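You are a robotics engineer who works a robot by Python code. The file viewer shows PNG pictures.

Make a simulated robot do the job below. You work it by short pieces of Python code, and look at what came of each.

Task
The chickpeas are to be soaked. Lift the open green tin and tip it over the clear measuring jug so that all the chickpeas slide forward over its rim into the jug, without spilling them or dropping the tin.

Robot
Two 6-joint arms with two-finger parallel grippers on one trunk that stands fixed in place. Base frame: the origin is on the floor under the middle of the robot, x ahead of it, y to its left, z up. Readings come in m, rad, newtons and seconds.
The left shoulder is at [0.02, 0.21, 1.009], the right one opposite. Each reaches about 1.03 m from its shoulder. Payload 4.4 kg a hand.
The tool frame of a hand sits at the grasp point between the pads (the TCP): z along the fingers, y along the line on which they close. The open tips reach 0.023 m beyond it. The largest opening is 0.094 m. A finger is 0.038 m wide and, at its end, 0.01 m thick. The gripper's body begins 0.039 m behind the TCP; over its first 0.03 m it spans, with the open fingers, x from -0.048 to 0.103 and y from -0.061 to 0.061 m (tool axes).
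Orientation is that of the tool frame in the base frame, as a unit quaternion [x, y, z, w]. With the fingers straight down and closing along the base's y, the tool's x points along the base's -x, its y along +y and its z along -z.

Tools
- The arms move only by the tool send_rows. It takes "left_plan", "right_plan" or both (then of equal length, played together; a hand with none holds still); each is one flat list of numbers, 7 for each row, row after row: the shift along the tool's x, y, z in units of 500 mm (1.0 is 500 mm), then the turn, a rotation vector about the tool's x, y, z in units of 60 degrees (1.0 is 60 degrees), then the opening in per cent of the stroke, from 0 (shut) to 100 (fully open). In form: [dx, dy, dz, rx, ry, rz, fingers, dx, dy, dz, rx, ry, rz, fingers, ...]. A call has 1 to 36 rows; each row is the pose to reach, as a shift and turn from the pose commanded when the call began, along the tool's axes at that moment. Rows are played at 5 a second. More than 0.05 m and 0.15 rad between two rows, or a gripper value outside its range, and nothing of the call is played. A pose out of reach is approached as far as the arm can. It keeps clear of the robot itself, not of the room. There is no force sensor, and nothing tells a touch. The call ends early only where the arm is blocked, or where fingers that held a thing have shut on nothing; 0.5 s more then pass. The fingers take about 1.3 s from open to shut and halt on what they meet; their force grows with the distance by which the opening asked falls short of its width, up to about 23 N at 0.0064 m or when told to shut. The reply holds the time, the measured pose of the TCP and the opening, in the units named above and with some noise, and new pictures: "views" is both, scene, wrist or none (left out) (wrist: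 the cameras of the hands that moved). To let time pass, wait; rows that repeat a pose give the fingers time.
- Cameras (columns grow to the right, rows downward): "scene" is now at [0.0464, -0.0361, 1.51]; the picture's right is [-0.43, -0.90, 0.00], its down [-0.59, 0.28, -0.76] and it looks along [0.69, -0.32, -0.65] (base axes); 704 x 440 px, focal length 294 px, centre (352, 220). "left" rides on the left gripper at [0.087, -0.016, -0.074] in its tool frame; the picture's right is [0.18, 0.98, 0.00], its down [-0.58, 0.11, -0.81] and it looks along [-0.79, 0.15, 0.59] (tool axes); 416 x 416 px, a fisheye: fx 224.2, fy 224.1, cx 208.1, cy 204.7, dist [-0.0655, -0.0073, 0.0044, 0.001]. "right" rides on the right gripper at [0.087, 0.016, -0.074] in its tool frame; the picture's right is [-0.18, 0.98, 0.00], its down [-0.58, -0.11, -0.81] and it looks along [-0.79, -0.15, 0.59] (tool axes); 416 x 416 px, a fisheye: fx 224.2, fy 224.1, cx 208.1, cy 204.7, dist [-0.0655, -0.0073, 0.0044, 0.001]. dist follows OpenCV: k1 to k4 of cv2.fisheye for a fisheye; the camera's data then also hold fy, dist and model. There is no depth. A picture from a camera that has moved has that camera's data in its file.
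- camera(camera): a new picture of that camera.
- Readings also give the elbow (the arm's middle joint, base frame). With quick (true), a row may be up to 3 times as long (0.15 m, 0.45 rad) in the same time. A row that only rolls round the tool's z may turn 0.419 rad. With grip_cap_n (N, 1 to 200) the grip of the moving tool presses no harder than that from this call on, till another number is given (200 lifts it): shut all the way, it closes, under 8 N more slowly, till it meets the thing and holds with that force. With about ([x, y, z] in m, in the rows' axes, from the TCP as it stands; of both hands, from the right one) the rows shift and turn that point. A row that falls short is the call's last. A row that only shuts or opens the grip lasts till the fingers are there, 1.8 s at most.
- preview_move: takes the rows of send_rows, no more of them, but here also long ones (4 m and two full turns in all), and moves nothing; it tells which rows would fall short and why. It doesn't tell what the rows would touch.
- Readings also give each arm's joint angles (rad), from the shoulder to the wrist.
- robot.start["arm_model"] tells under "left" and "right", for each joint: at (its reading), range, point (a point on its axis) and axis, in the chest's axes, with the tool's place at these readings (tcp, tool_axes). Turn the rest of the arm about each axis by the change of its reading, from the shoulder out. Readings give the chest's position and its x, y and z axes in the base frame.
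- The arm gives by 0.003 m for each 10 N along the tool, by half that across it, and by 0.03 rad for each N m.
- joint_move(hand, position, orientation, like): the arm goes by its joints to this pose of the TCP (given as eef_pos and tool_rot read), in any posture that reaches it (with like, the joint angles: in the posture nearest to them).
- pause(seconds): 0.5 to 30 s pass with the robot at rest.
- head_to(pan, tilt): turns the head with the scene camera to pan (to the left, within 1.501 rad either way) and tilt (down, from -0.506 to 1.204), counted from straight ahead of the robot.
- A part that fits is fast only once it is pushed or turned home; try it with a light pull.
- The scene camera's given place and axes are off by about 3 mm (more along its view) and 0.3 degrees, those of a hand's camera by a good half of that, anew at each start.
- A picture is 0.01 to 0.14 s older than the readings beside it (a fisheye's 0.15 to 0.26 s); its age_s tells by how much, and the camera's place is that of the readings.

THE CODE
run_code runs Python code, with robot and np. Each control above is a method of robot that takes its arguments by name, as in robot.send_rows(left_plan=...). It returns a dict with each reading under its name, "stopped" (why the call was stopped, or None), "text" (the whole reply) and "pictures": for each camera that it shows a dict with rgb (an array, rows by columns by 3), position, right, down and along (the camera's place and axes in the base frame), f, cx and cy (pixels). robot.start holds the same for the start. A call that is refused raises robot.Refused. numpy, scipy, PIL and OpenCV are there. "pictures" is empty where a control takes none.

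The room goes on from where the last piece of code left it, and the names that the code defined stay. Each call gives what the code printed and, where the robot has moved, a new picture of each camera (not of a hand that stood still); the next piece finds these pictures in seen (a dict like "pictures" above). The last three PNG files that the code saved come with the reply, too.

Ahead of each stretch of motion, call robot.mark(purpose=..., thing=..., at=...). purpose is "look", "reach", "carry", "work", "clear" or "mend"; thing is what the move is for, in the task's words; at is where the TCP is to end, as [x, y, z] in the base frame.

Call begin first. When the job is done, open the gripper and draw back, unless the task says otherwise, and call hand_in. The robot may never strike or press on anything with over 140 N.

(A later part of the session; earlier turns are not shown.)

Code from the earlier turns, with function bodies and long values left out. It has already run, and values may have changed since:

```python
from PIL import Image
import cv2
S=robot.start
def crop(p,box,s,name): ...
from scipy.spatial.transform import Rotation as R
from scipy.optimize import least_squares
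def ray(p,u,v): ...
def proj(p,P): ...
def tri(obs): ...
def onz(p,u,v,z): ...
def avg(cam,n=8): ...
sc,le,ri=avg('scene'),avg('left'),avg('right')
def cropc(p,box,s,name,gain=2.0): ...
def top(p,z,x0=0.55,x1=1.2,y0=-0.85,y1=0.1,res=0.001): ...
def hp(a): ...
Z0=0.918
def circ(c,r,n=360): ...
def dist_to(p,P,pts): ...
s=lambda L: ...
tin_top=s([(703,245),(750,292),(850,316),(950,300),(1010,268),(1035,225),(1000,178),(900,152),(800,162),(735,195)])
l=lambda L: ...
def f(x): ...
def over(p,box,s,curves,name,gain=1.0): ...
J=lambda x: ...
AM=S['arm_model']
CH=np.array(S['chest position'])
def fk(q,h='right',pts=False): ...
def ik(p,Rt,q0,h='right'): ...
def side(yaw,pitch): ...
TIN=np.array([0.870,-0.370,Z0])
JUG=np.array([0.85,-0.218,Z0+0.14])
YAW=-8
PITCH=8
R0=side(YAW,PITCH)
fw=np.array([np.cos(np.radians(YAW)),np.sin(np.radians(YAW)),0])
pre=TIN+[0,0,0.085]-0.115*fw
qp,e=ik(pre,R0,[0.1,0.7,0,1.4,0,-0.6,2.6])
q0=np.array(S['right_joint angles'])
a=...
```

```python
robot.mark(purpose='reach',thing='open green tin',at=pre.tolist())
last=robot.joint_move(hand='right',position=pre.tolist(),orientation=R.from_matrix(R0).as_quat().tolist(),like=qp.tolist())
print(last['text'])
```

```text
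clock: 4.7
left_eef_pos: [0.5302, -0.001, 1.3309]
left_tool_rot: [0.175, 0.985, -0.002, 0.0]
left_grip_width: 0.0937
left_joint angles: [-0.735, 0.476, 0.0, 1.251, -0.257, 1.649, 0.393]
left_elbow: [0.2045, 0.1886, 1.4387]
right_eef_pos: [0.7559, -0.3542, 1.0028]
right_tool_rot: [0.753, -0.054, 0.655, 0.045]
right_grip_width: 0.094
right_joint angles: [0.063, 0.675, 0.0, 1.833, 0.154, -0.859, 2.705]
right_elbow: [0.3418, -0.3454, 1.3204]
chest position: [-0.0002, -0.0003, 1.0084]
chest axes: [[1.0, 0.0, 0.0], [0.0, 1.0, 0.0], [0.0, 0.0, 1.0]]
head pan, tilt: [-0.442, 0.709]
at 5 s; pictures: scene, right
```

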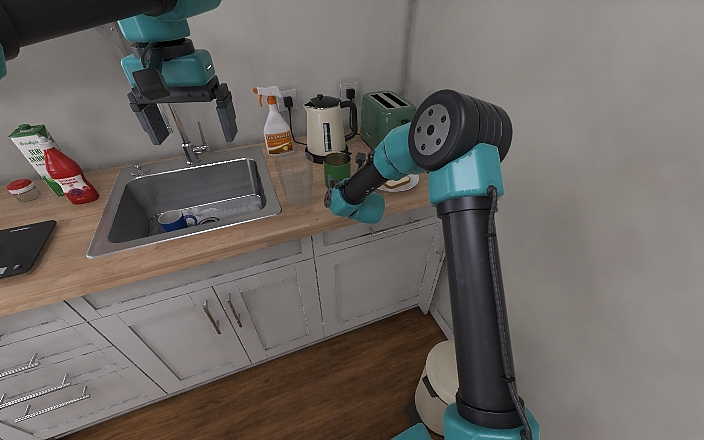

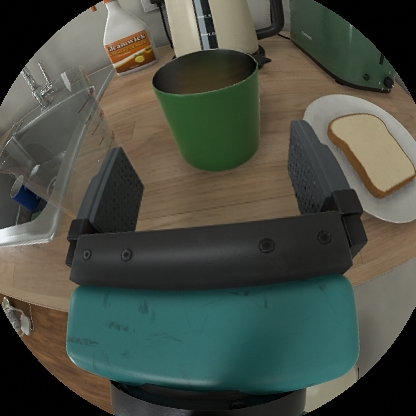

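```python
r1=avg('right')
print({a:b for a,b in r1.items() if a!='rgb'})
TC=lambda x:[circ([x[0],x[1],x[2]],x[3],60),circ([x[0],x[1],x[2]+x[4]],x[3],60)]
over(r1,(140,40,280,180),8,TC([.870,-.370,Z0,.045,.098]),'a.png')
over(r1,(0,50,150,260),5,J([0.85,-0.218,0.047,0.06,0.14]),'b.png',1.5)
crop(r1,(60,100,380,300),4,'c.png')
```

```text
{'position': array([ 0.6941, -0.3616,  1.1002]), 'right': array([-0.1652, -0.969 , -0.184 ]), 'down': array([-0.8554,  0.2336, -0.4623]), 'along': array([ 0.4909,  0.081 , -0.8674]), 'f': 224.2, 'cx': 208.1, 'cy': 204.7, 'fy': 224.1, 'dist': array([-0.0655, -0.0073,  0.0044,  0.001 ]), 'model': 'fisheye', 'age_s': 0.227}
at 5 s; pictures: a.png, b.png, c.png
```

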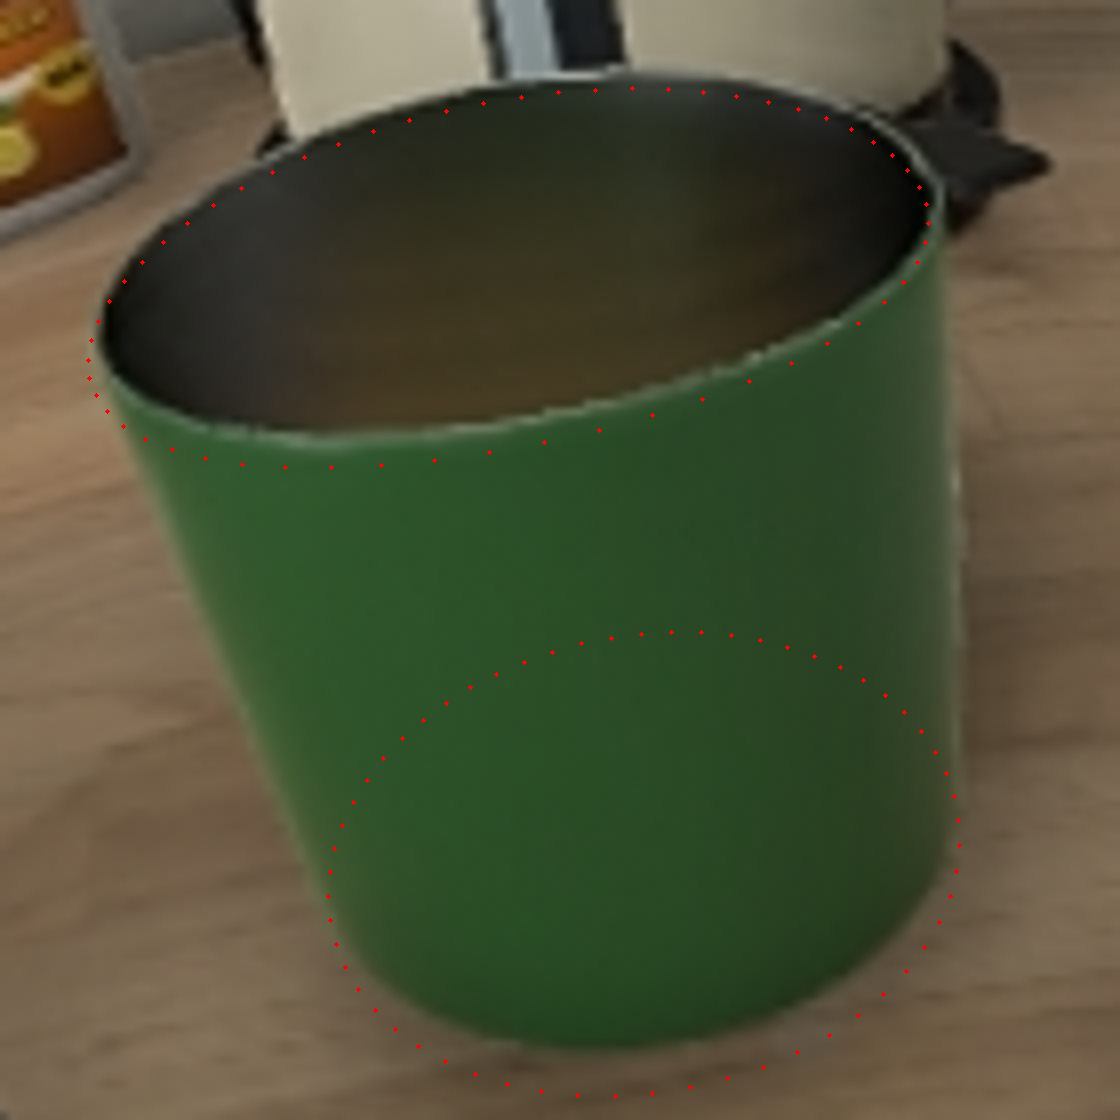

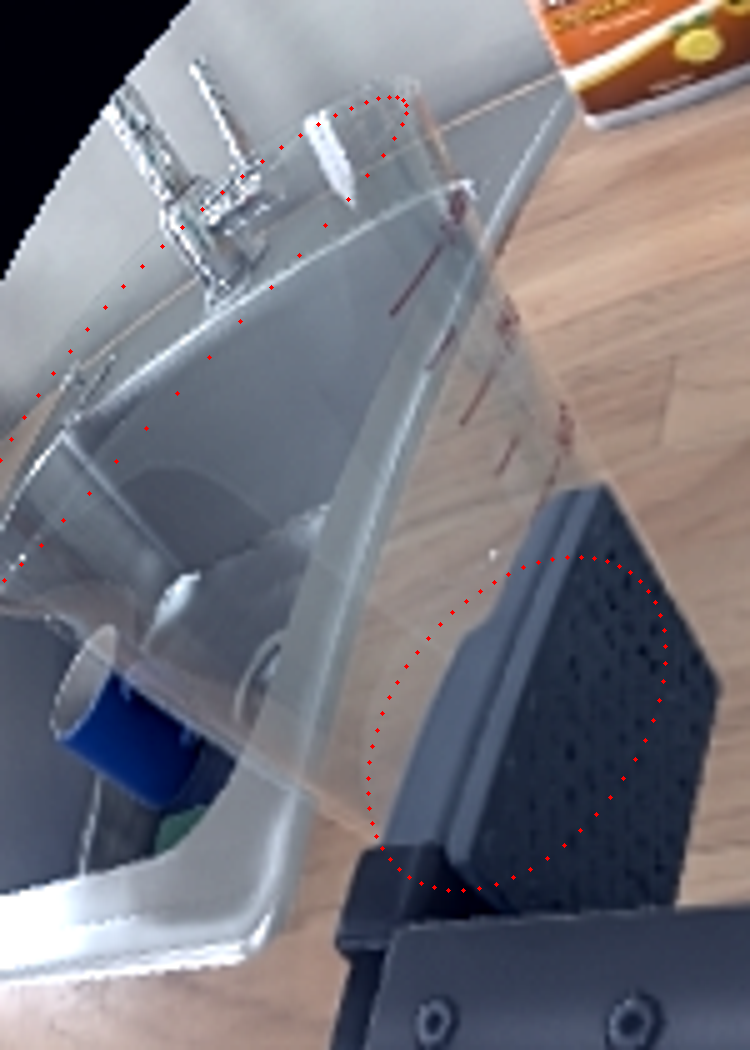

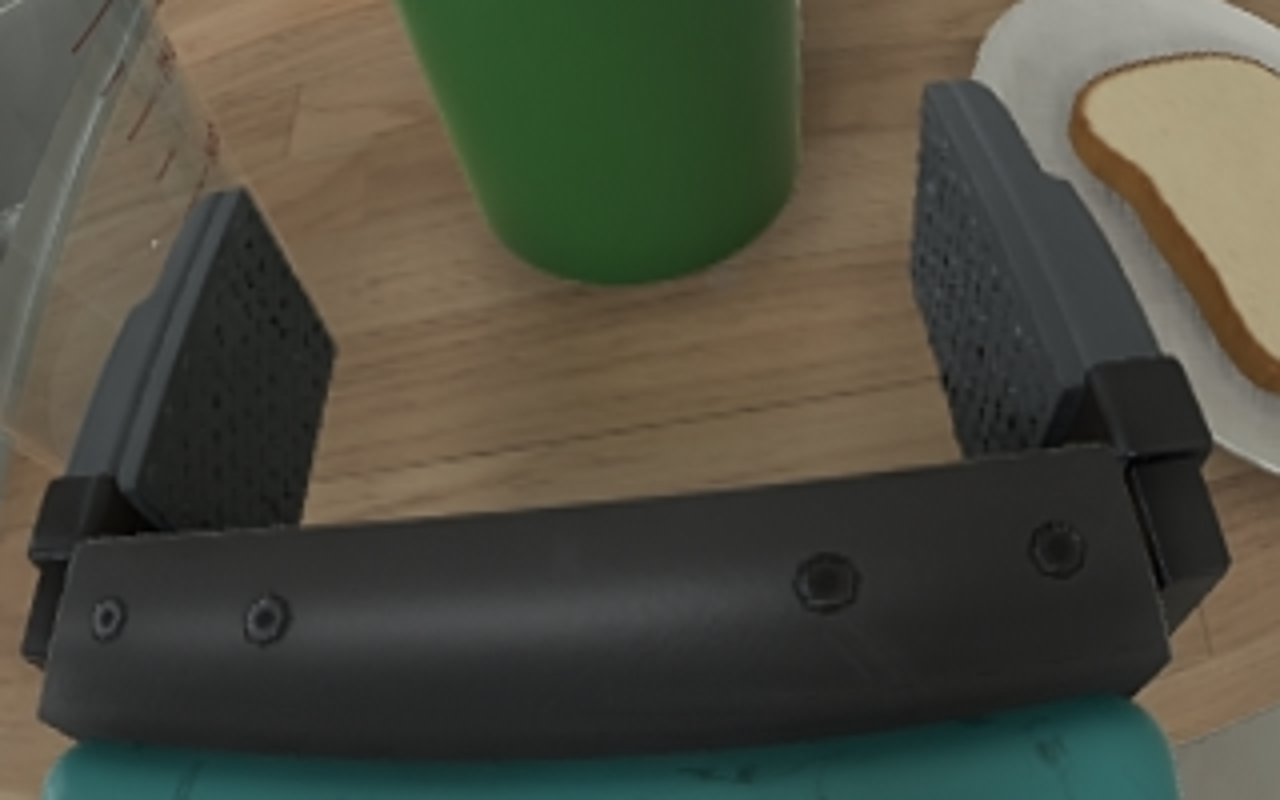

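```python
from scipy.ndimage import map_coordinates
s8=lambda L:np.array(L)/8+[139.5,39.5]
rim=s8([(96,335),(115,275),(180,208),(300,138),(420,93),(570,71),(740,74),(860,106),(920,152),(943,200),(925,250),(840,325),(755,362),(560,414),(440,436),(320,445),(200,433),(125,398)])
bot=s8([(370,975),(450,1027),(520,1045),(600,1051),(700,1040),(800,1003),(880,950),(935,885)])
for z in (0.905,0.91,0.915,0.92,0.925):
    f=lambda x:dist_to(r1,circ([x[0],x[1],z],x[2],4000),bot)+dist_to(r1,circ([x[0],x[1],z+x[3]],x[2],4000),rim)
    r=least_squares(f,[0.875,-0.37,0.045,0.1],diff_step=1e-3);print(z,r.x,np.round(np.sqrt(np.mean(r.fun**2)),2))
# counter height from the two right-camera views and the others
for name,kw in dict(front=dict(x0=0.70,x1=0.80,y0=-0.75,y1=-0.62),mid=dict(x0=0.90,x1=1.0,y0=-0.62,y1=-0.50),jug=dict(x0=0.93,x1=1.1,y0=-0.29,y1=-0.25)).items():
    for nm,o in (('ri',ri),('sc',sc)):
        zs=np.arange(0.89,0.945,0.0025);c=[]
        for z in zs:
            a,b=hp(top(o,z,**kw)),hp(top(r1,z,**kw));c.append(np.corrcoef(a.ravel(),b.ravel())[0,1])
        print(name,nm,zs[np.nanargmax(c)].round(4),np.nanmax(c).round(2))
Rm=R.from_quat(last['right_tool_rot']).as_matrix();pm=np.array(last['right_eef_pos'])
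for c,uv in (([.019,-.047,.023],(243,187)),([-.019,-.047,.023],(338,352)),([.019,.047,.023],(924,85)),([-.019,.047,.023],(909,268))):
    print(proj(r1,pm+Rm@c),np.array(uv)/4+[59.5,99.5])
Image.fromarray(top(r1,0.918)).save('a.png');Image.fromarray(top(ri,0.918)).save('b.png')
```

```text
0.905 [ 0.8933 -0.3726  0.0513  0.1029] 0.42
0.91 [ 0.8879 -0.3723  0.0499  0.1004] 0.42
0.915 [ 0.8828 -0.372   0.0485  0.0978] 0.43
0.92 [ 0.8777 -0.3717  0.0472  0.0951] 0.43
0.925 [ 0.8726 -0.3714  0.0459  0.0925] 0.43
front ri 0.8975 0.5
front sc 0.895 0.33
mid ri 0.9325 0.25
mid sc 0.9225 0.33
jug ri 0.92 -0.04
jug sc 0.93 0.35
[[124.0881 152.61  ]] [120.25 146.25]
[[147.3047 192.5118]] [144.  187.5]
[[289.2882 127.9596]] [290.5  120.75]
[[285.546 175.669]] [286.75 166.5 ]
at 5 s; pictures: a.png, b.png
```

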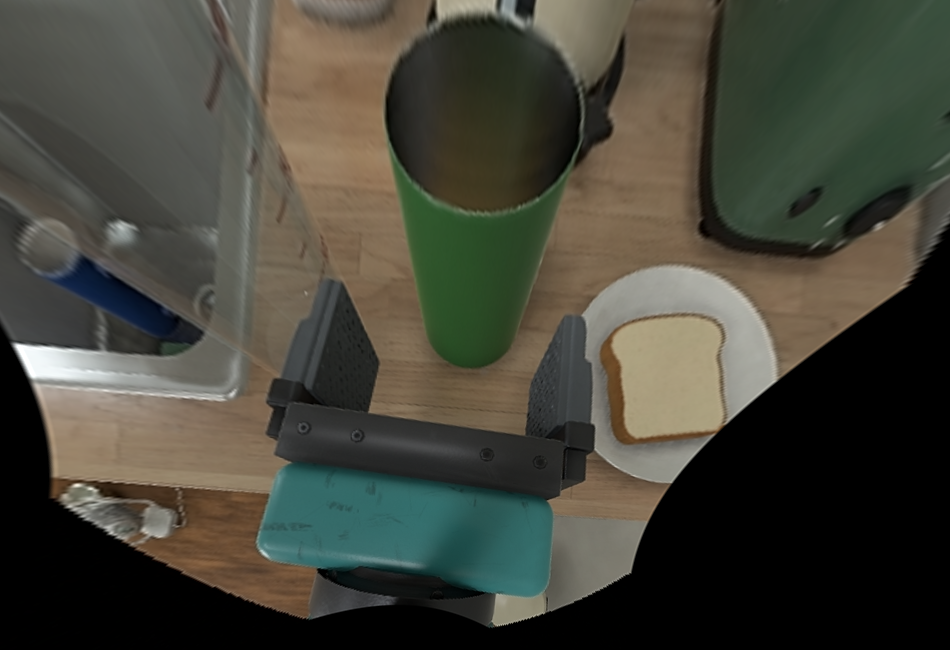

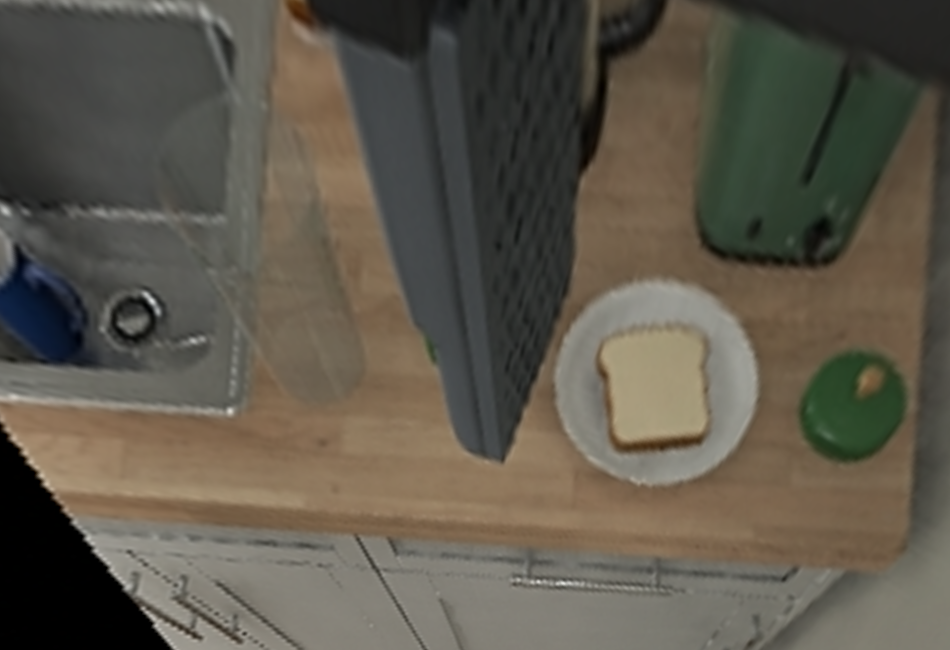

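```python
for zt in (1.010,1.014,1.018,1.022):
    f=lambda x:dist_to(r1,circ([x[0],x[1],zt],x[2],6000),rim)
    r=least_squares(f,[0.875,-0.37,0.045],diff_step=1e-3)
    f=lambda x:dist_to(sc,circ([x[0],x[1],zt],x[2],3000),tin_top)
    r_=least_squares(f,[0.875,-0.37,0.045],diff_step=1e-3)
    print(zt,r.x,np.round(np.sqrt(np.mean(r.fun**2)),2),'scene',r_.x)
for x,uv in ((.019,(243,187)),(-.019,(338,352)),(.019,(924,85)),(-.019,(909,268)),(.019,(130,500)),(.019,(1063,392))):
    u,v=np.array(uv)/4+[59.5,99.5];d=Rm.T@ray(r1,u,v);o=Rm.T@(r1['position']-pm)
    print(o+d*(x-o[0])/d[0])
print(o)
crop(r1,(20,200,90,260),12,'a.png');crop(r1,(300,60,416,230),6,'b.png');crop(ri,(210,120,295,215),10,'c.png')
```

```text
1.01 [ 0.8885 -0.3726  0.0501] 0.36 scene [ 0.8851 -0.3768  0.0471]
1.014 [ 0.88   -0.3721  0.0479] 0.36 scene [ 0.8784 -0.3741  0.0468]
1.018 [ 0.8713 -0.3716  0.0456] 0.36 scene [ 0.8717 -0.3713  0.0464]
1.022 [ 0.8627 -0.3711  0.0434] 0.36 scene [ 0.865  -0.3686  0.046 ]
[ 0.019  -0.0523  0.0308]
[-0.019  -0.0506  0.0282]
[0.019  0.0499 0.0301]
[-0.019   0.0499  0.0312]
[ 0.019  -0.0524 -0.0256]
[ 0.019   0.0501 -0.0245]
[ 0.0882  0.0157 -0.0731]
at 5 s; pictures: a.png, b.png, c.png
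```

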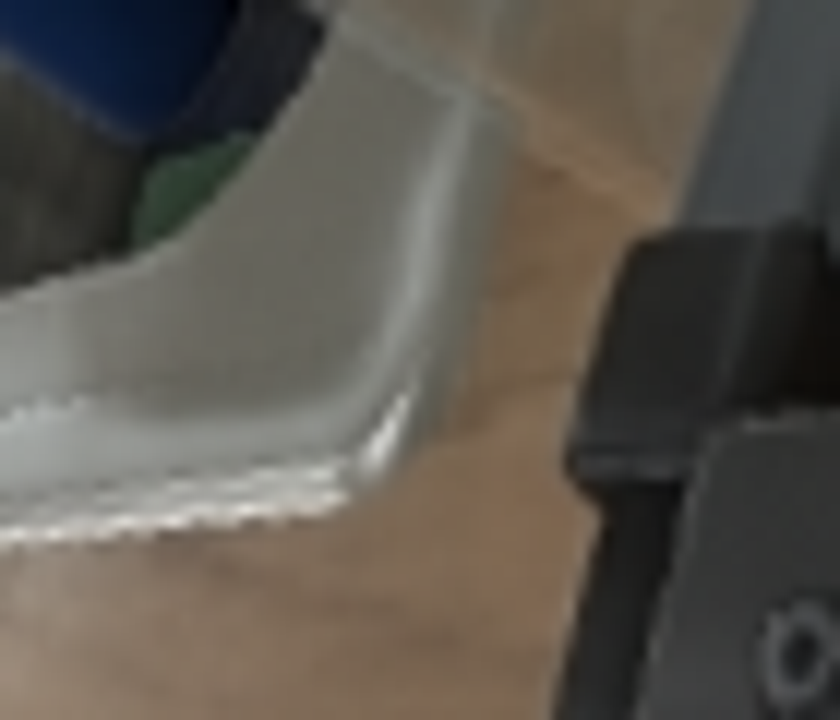

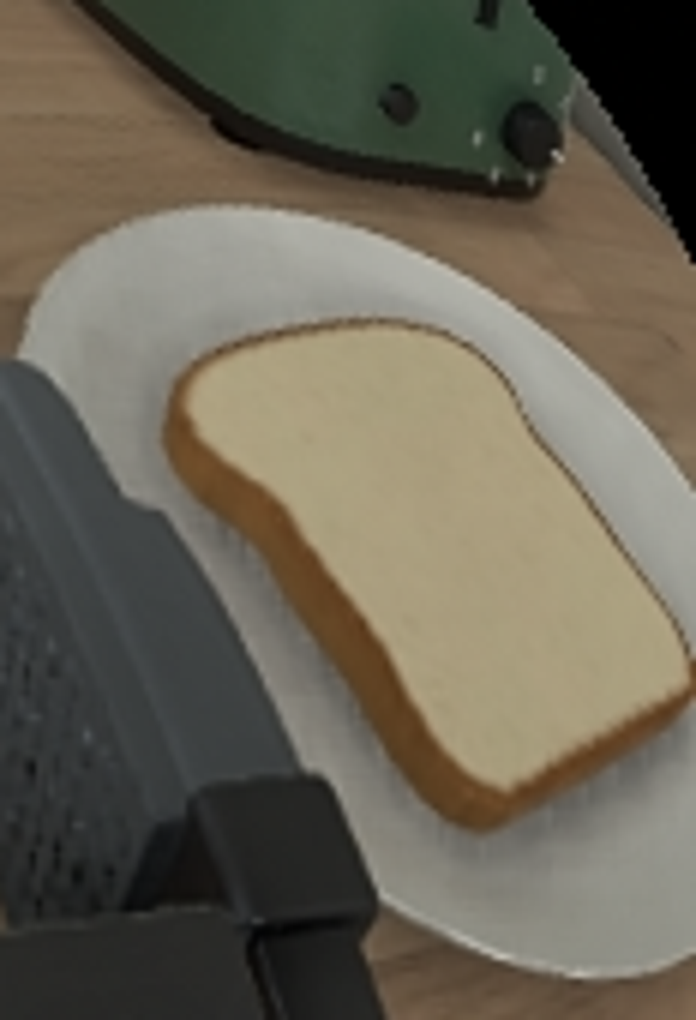

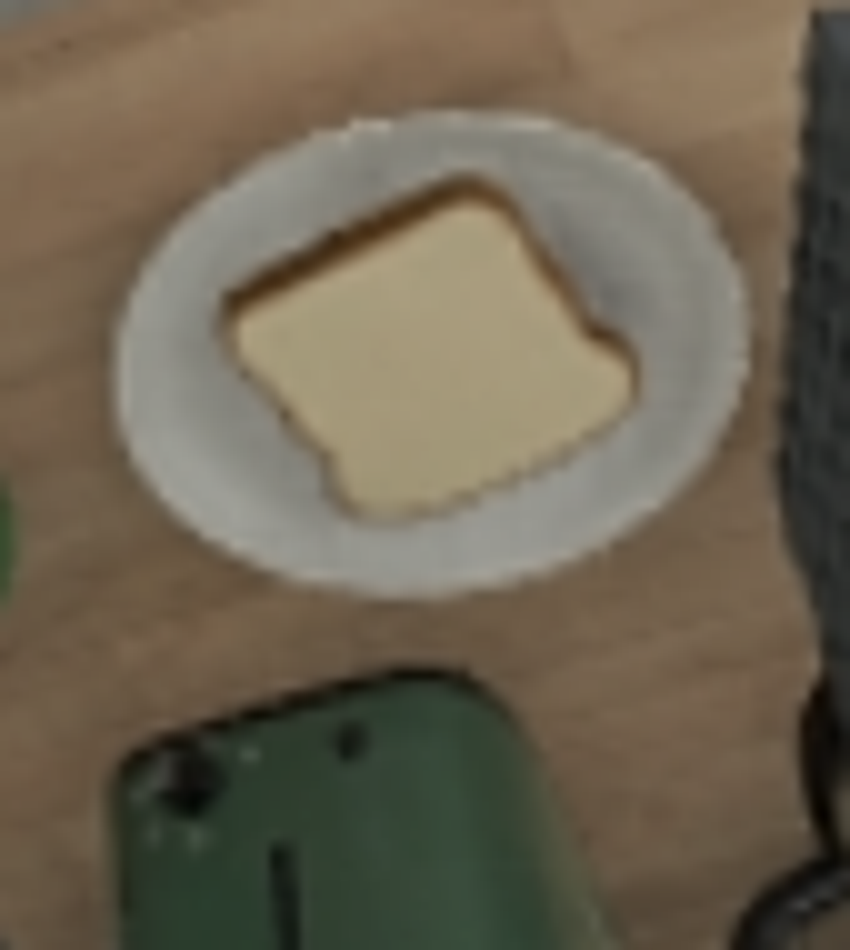

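```python
cur=[pre.copy(),R0.copy()]
def rows(poses):
    out=[]
    for p,Rt,g in poses:
        out+=list(cur[1].T@(p-cur[0])/0.5)+list(R.from_matrix(cur[1].T@Rt).as_rotvec()/np.radians(60))+[g]
    return [float(x) for x in out]
def go(poses,**kw):
    global last
    last=robot.send_rows(right_plan=rows(poses),**kw)
    cur[0],cur[1]=poses[-1][0].copy(),poses[-1][1].copy()
    print('stopped',last['stopped'],'t',last['clock'],'pos',last['right_eef_pos'],'cmd',cur[0],'grip',last['right_grip_width'],'q',last['right_joint angles'])
    return last
ss=lambda t:t*t*(3-2*t)
TIN=np.array([0.872,-0.3717,Z0]);GZ=0.974
near=np.array([*TIN[:2],GZ])-0.047*fw
P=[]
for t in np.linspace(0,1,7)[1:]:
    p=pre+(near-pre)*ss(t);p[2]=pre[2]+(near[2]-pre[2])*ss(min(1,t*1.2));P.append((p,R0,100))
robot.mark(purpose='reach',thing='open green tin',at=near.tolist())
go(P);print(last['text'])
r2=avg('right')
over(r2,(90,30,330,270),5,TC([.872,-.3717,0.922,.0456,.096]),'a.png')
```

```text
stopped None t 6.3 pos [0.826, -0.3648, 0.9737] cmd [ 0.8255 -0.3652  0.974 ] grip 0.094 q [0.089, 0.819, 0.0, 1.592, 0.134, -0.759, 2.705]
clock: 6.3
left_eef_pos: [0.5303, -0.001, 1.3309]
left_tool_rot: [0.175, 0.985, -0.002, 0.0]
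left_grip_width: 0.0937
left_joint angles: [-0.735, 0.476, 0.0, 1.251, -0.257, 1.649, 0.393]
left_elbow: [0.2045, 0.1886, 1.4387]
right_eef_pos: [0.826, -0.3648, 0.9737]
right_tool_rot: [0.753, -0.054, 0.654, 0.046]
right_grip_width: 0.094
right_joint angles: [0.089, 0.819, 0.0, 1.592, 0.134, -0.759, 2.705]
right_elbow: [0.3892, -0.3398, 1.2701]
right joints allow a turn about the tool's z of: [0.175, -5.585]
chest position: [-0.0002, -0.0003, 1.0084]
chest axes: [[1.0, 0.0, 0.0], [0.0, 1.0, 0.0], [0.0, 0.0, 1.0]]
head pan, tilt: [-0.442, 0.709]
at 6 s; pictures: scene, right, a.png
```

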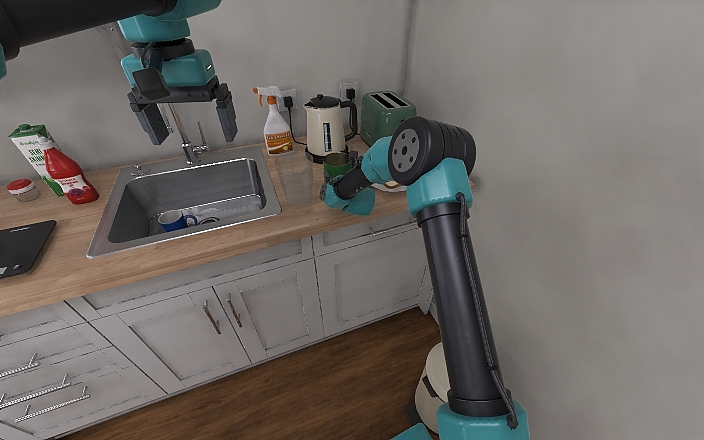

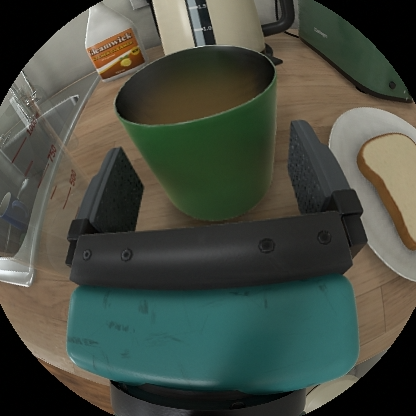

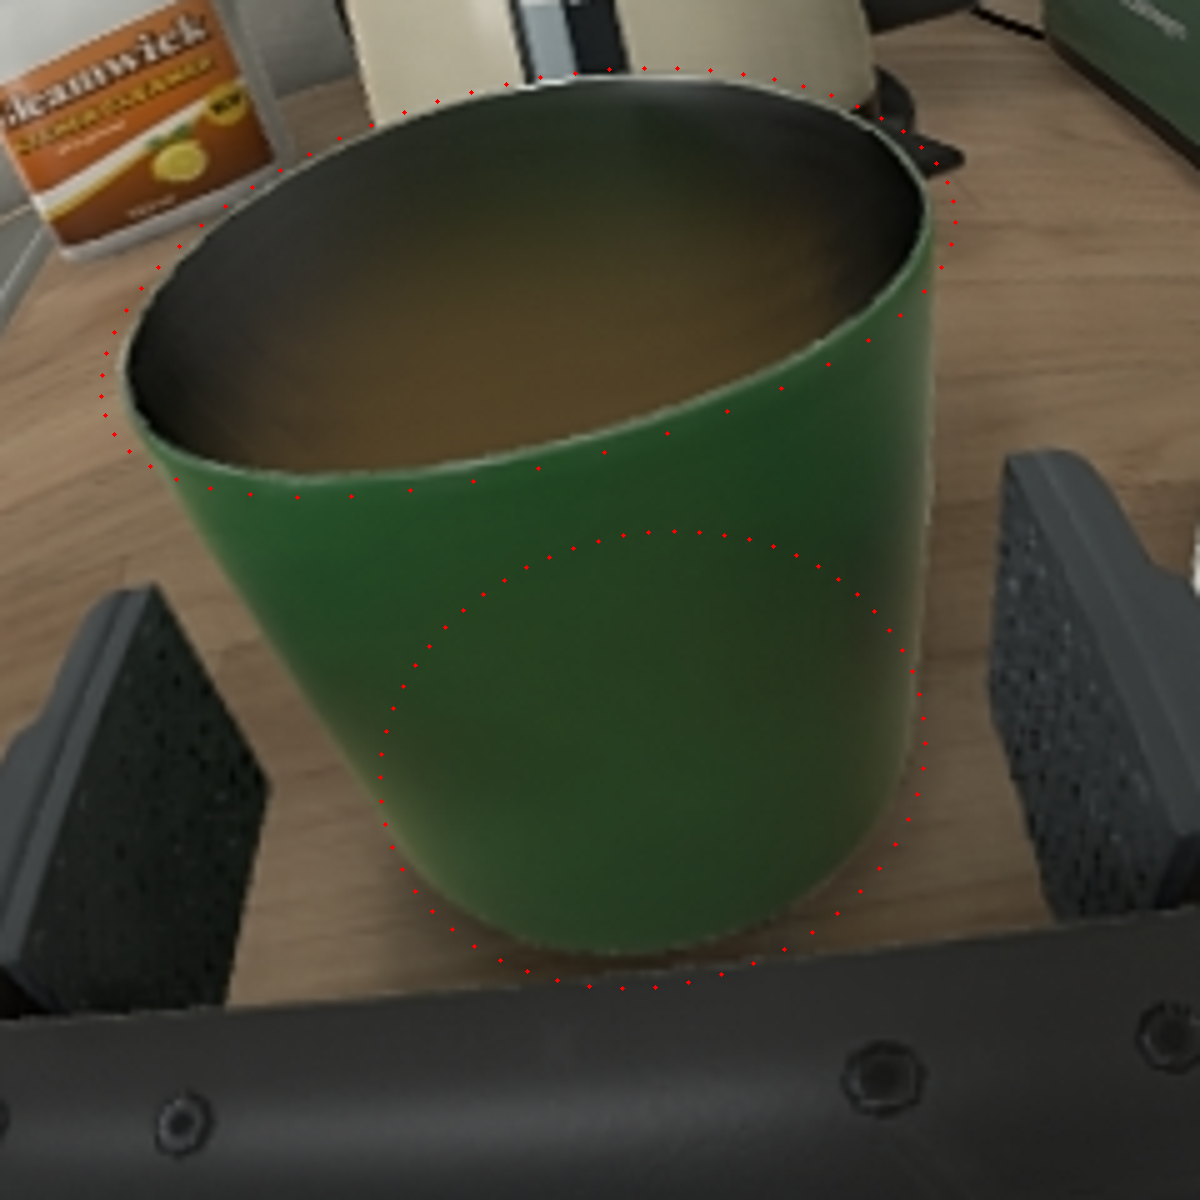

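```python
s5=lambda L:np.array(L)/5+[89.5,29.5]
rim2=s5([(122,375),(140,315),(220,215),(370,127),(520,85),(640,76),(800,97),(890,145),(928,210),(910,262),(850,325),(750,378),(590,437),(450,470),(300,483),(200,465),(143,430)])
def f(x): return dist_to(r1,circ(x[:3],x[3],6000),rim)+dist_to(r2,circ(x[:3],x[3],6000),rim2)
r=least_squares(f,[0.875,-0.372,1.016,0.046],diff_step=1e-4,x_scale=0.001);print(r.x,np.round(r.fun,1))
for zt in (1.008,1.011,1.014,1.018):
    o=[]
    for p,pts in ((r1,rim),(r2,rim2)):
        def f(x):
            Q=np.array([onz(p,u,v,zt) for u,v in pts]);return np.hypot(Q[:,0]-x[0],Q[:,1]-x[1])-x[2]
        o.append(least_squares(f,[.87,-.37,.045]).x)
    print(zt,o)
print(r1['position'],r2['position'])
for name,kw in dict(mid=dict(x0=0.93,x1=1.0,y0=-0.58,y1=-0.50),a=dict(x0=0.9,x1=0.96,y0=-0.29,y1=-0.27),b=dict(x0=0.95,x1=1.1,y0=-0.59,y1=-0.52)).items():
    zs=np.arange(0.89,0.945,0.001);c=[]
    for z in zs:
        a,b=hp(top(r2,z,**kw)),hp(top(r1,z,**kw));c.append(np.corrcoef(a.ravel(),b.ravel())[0,1])
    print(name,zs[np.nanargmax(c)].round(4),np.nanmax(c).round(2))
```

```text
[ 0.8888 -0.3716  1.0099  0.0499] [1.3 0.3 0.2 0.5 0.9 0.4 0.5 0.8 0.6 1.1 0.8 1.  0.6 0.2 0.1 0.1 0.2 1.  0.1 0.3 0.8 0.9 0.4 0.3 0.5 0.9 0.6 1.1 0.4 0.7 0.  0.7 1.1 0.4 0. ]
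1.008 [array([ 0.8937, -0.3728,  0.0517]), array([ 0.8932, -0.3709,  0.0517])]
1.011 [array([ 0.8872, -0.3724,  0.05  ]), array([ 0.8869, -0.371 ,  0.0492])]
1.014 [array([ 0.8807, -0.372 ,  0.0484]), array([ 0.8806, -0.3711,  0.0467])]
1.018 [array([ 0.8721, -0.3715,  0.0461]), array([ 0.8721, -0.3711,  0.0433])]
[ 0.6941 -0.3616  1.1002] [ 0.7635 -0.3723  1.0696]
mid 0.916 0.95
a 0.93 0.21
b 0.924 0.9
at 6 s; pictures: none, as the robot has not moved
```

```python
r3=avg('right')
print({a:b for a,b in r2.items() if a!='rgb'});print({a:b for a,b in r3.items() if a!='rgb'});print({a:b for a,b in seen['right'].items() if a!='rgb'})
over(r3,(90,30,330,270),5,TC([.8888,-.3716,0.912,.0499,.098]),'a.png')
over(seen['right'],(90,30,330,270),5,TC([.8888,-.3716,0.912,.0499,.098]),'b.png')
print(np.abs(r3['rgb'].astype(float)-r2['rgb']).mean())
for i in range(4):
    p=robot.camera(camera='right')['pictures']['right'];print(p['position'],p['along'],p['right'],p['age_s'])
```

```text
{'position': array([ 0.7635, -0.3723,  1.0696]), 'right': array([-0.1658, -0.9689, -0.1835]), 'down': array([-0.8548,  0.234 , -0.4632]), 'along': array([ 0.4918,  0.0802, -0.8671]), 'f': 224.2, 'cx': 208.1, 'cy': 204.7, 'fy': 224.1, 'dist': array([-0.0655, -0.0073,  0.0044,  0.001 ]), 'model': 'fisheye', 'age_s': 0.236}
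{'position': array([ 0.7635, -0.3723,  1.0696]), 'right': array([-0.1658, -0.9689, -0.1835]), 'down': array([-0.8548,  0.234 , -0.4632]), 'along': array([ 0.4918,  0.0802, -0.8671]), 'f': 224.2, 'cx': 208.1, 'cy': 204.7, 'fy': 224.1, 'dist': array([-0.0655, -0.0073,  0.0044,  0.001 ]), 'model': 'fisheye', 'age_s': 0.236}
{'position': array([ 0.7635, -0.3723,  1.0696]), 'right': array([-0.1658, -0.9689, -0.1835]), 'down': array([-0.8548,  0.234 , -0.4632]), 'along': array([ 0.4918,  0.0802, -0.8671]), 'f': 224.2, 'cx': 208.1, 'cy': 204.7, 'fy': 224.1, 'dist': array([-0.0655, -0.0073,  0.0044,  0.001 ]), 'model': 'fisheye', 'age_s': 0.236}
1.5227864583333333
[ 0.7635 -0.3723  1.0696] [ 0.4918  0.0802 -0.8671] [-0.1658 -0.9689 -0.1835] 0.236
[ 0.7635 -0.3723  1.0696] [ 0.4918  0.0802 -0.8671] [-0.1658 -0.9689 -0.1835] 0.236
[ 0.7635 -0.3723  1.0696] [ 0.4918  0.0802 -0.8671] [-0.1658 -0.9689 -0.1835] 0.236
[ 0.7635 -0.3723  1.0696] [ 0.4918  0.0802 -0.8671] [-0.1658 -0.9689 -0.1835] 0.236
at 6 s; pictures: a.png, b.png
```

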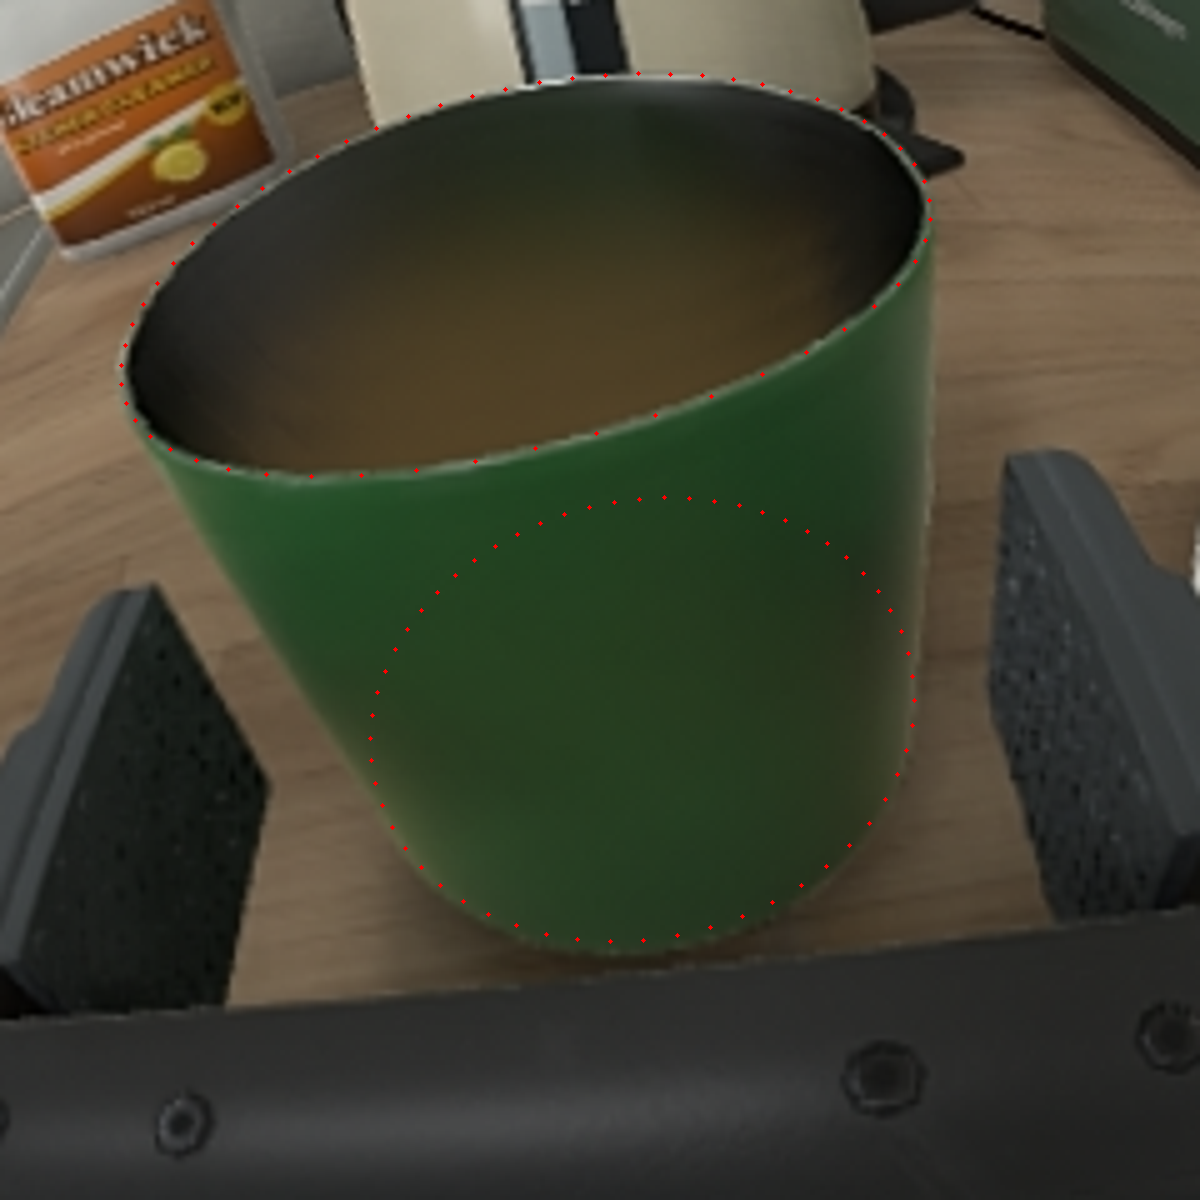

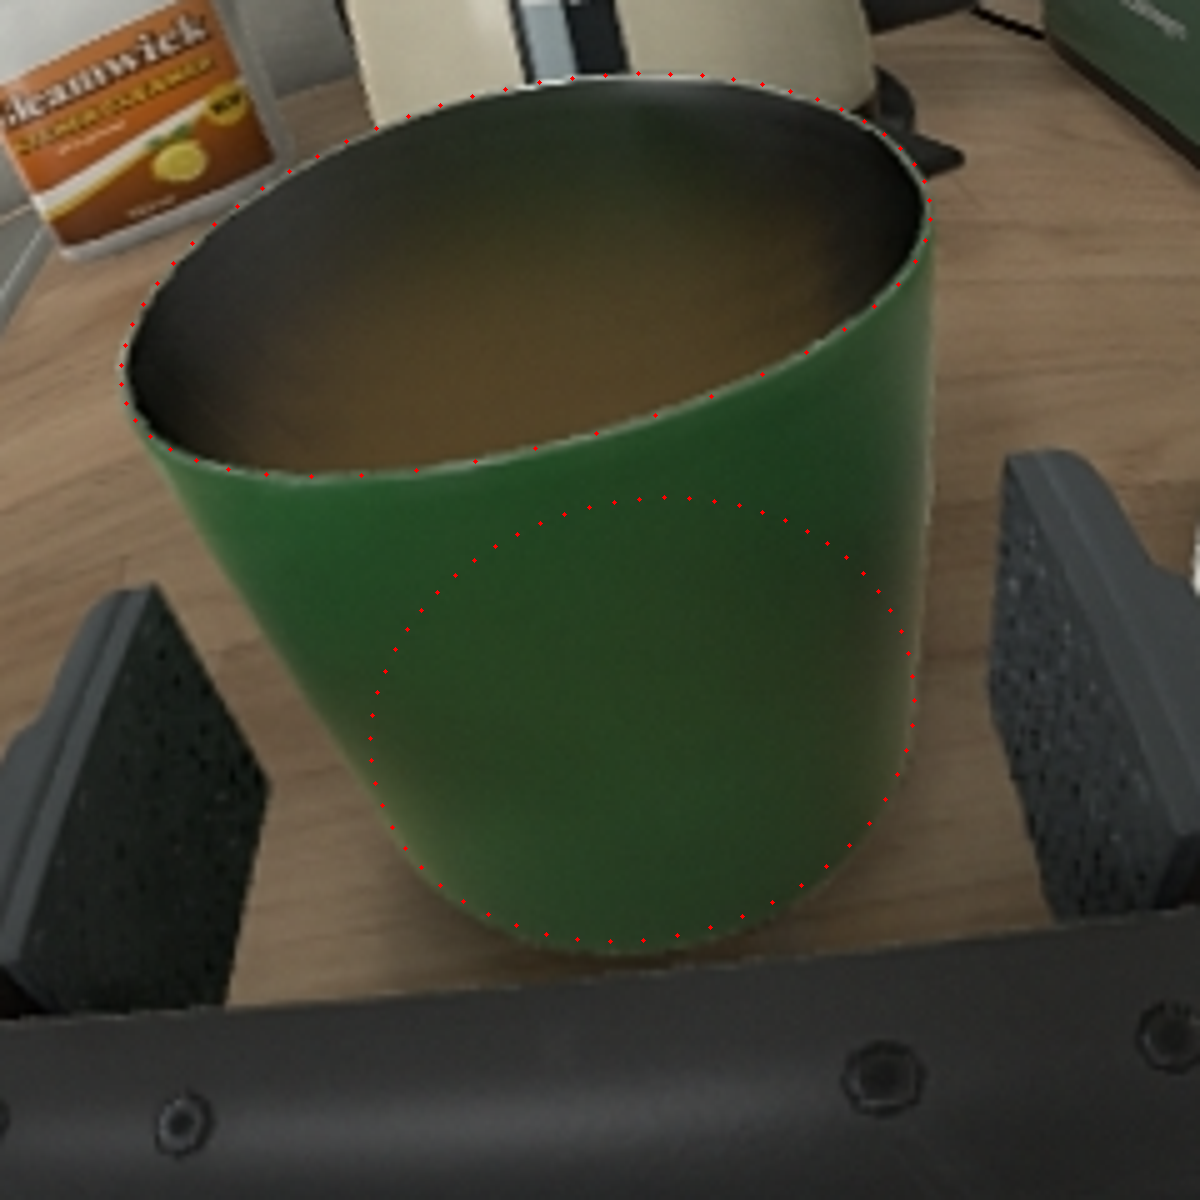

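```python
last=robot.pause(seconds=0.5);print(last['clock'],last['right_eef_pos'],last['right_tool_rot'])
r3=avg('right')
print({a:b for a,b in r3.items() if a!='rgb'})
over(r3,(90,30,330,270),5,TC([.872,-.3717,0.922,.0456,.096]),'a.png')
```

```text
6.8 [0.8258, -0.3648, 0.974] [0.753, -0.054, 0.654, 0.046]
{'position': array([ 0.7633, -0.3723,  1.0698]), 'right': array([-0.1658, -0.9689, -0.1836]), 'down': array([-0.8546,  0.2341, -0.4635]), 'along': array([ 0.4921,  0.0801, -0.8669]), 'f': 224.2, 'cx': 208.1, 'cy': 204.7, 'fy': 224.1, 'dist': array([-0.0655, -0.0073,  0.0044,  0.001 ]), 'model': 'fisheye', 'age_s': 0.215}
at 7 s; pictures: scene, a.png
```

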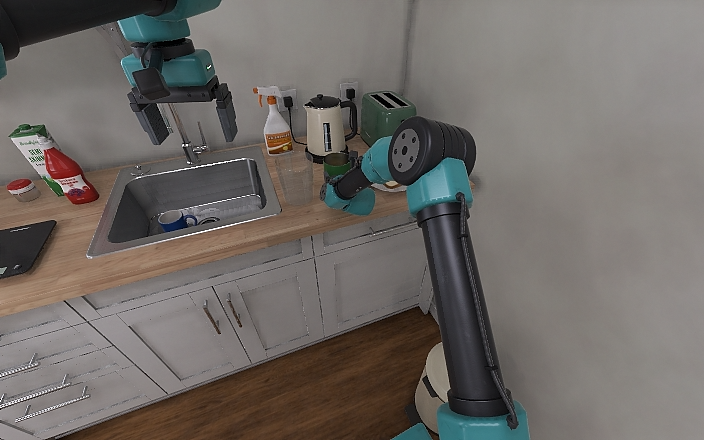

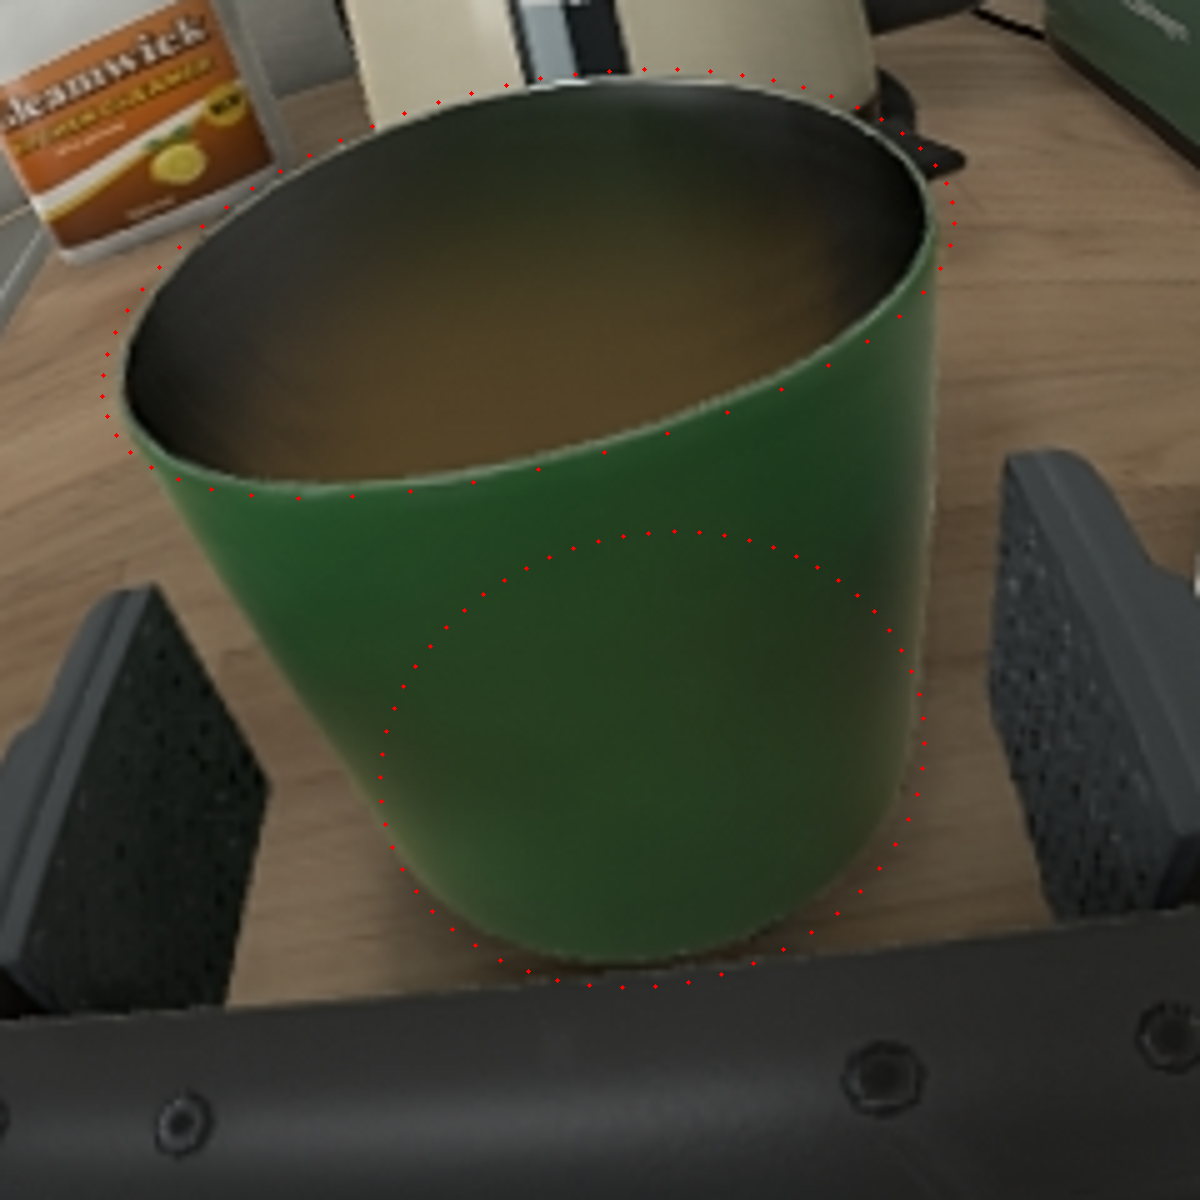

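```python
mask=np.full((416,416),255,np.uint8)
cv2.fillPoly(mask,[np.array([(105,140),(128,140),(152,187),(145,222),(290,208),(280,165),(283,113),(312,113),(362,190),(375,250),(365,416),(58,416),(58,225)])],0)
yy,xx=np.mgrid[:416,:416];mask[np.hypot(xx-208,yy-205)>222]=0
def topm(p,z,**kw):
    q=dict(p);q['rgb']=np.dstack([mask]*3);return top(q,z,**kw)[...,0]>250
kw=dict(x0=0.68,x1=1.2,y0=-0.8,y1=-0.05,res=0.001);zz=0.918
A,B=top(r1,zz,**kw),top(r3,zz,**kw);MA,MB=topm(r1,zz,**kw),topm(r3,zz,**kw)
g=lambda a:(lambda x:cv2.GaussianBlur(x,(0,0),0.8)-cv2.GaussianBlur(x,(0,0),8))(a.astype(np.float32).mean(2))
Image.fromarray(np.hstack([A,B])).save('a.png')
crop(r1,(0,0,416,300),3,'b.png');crop(r3,(0,0,416,300),3,'c.png')
```

```text
at 7 s; pictures: a.png, b.png, c.png
```

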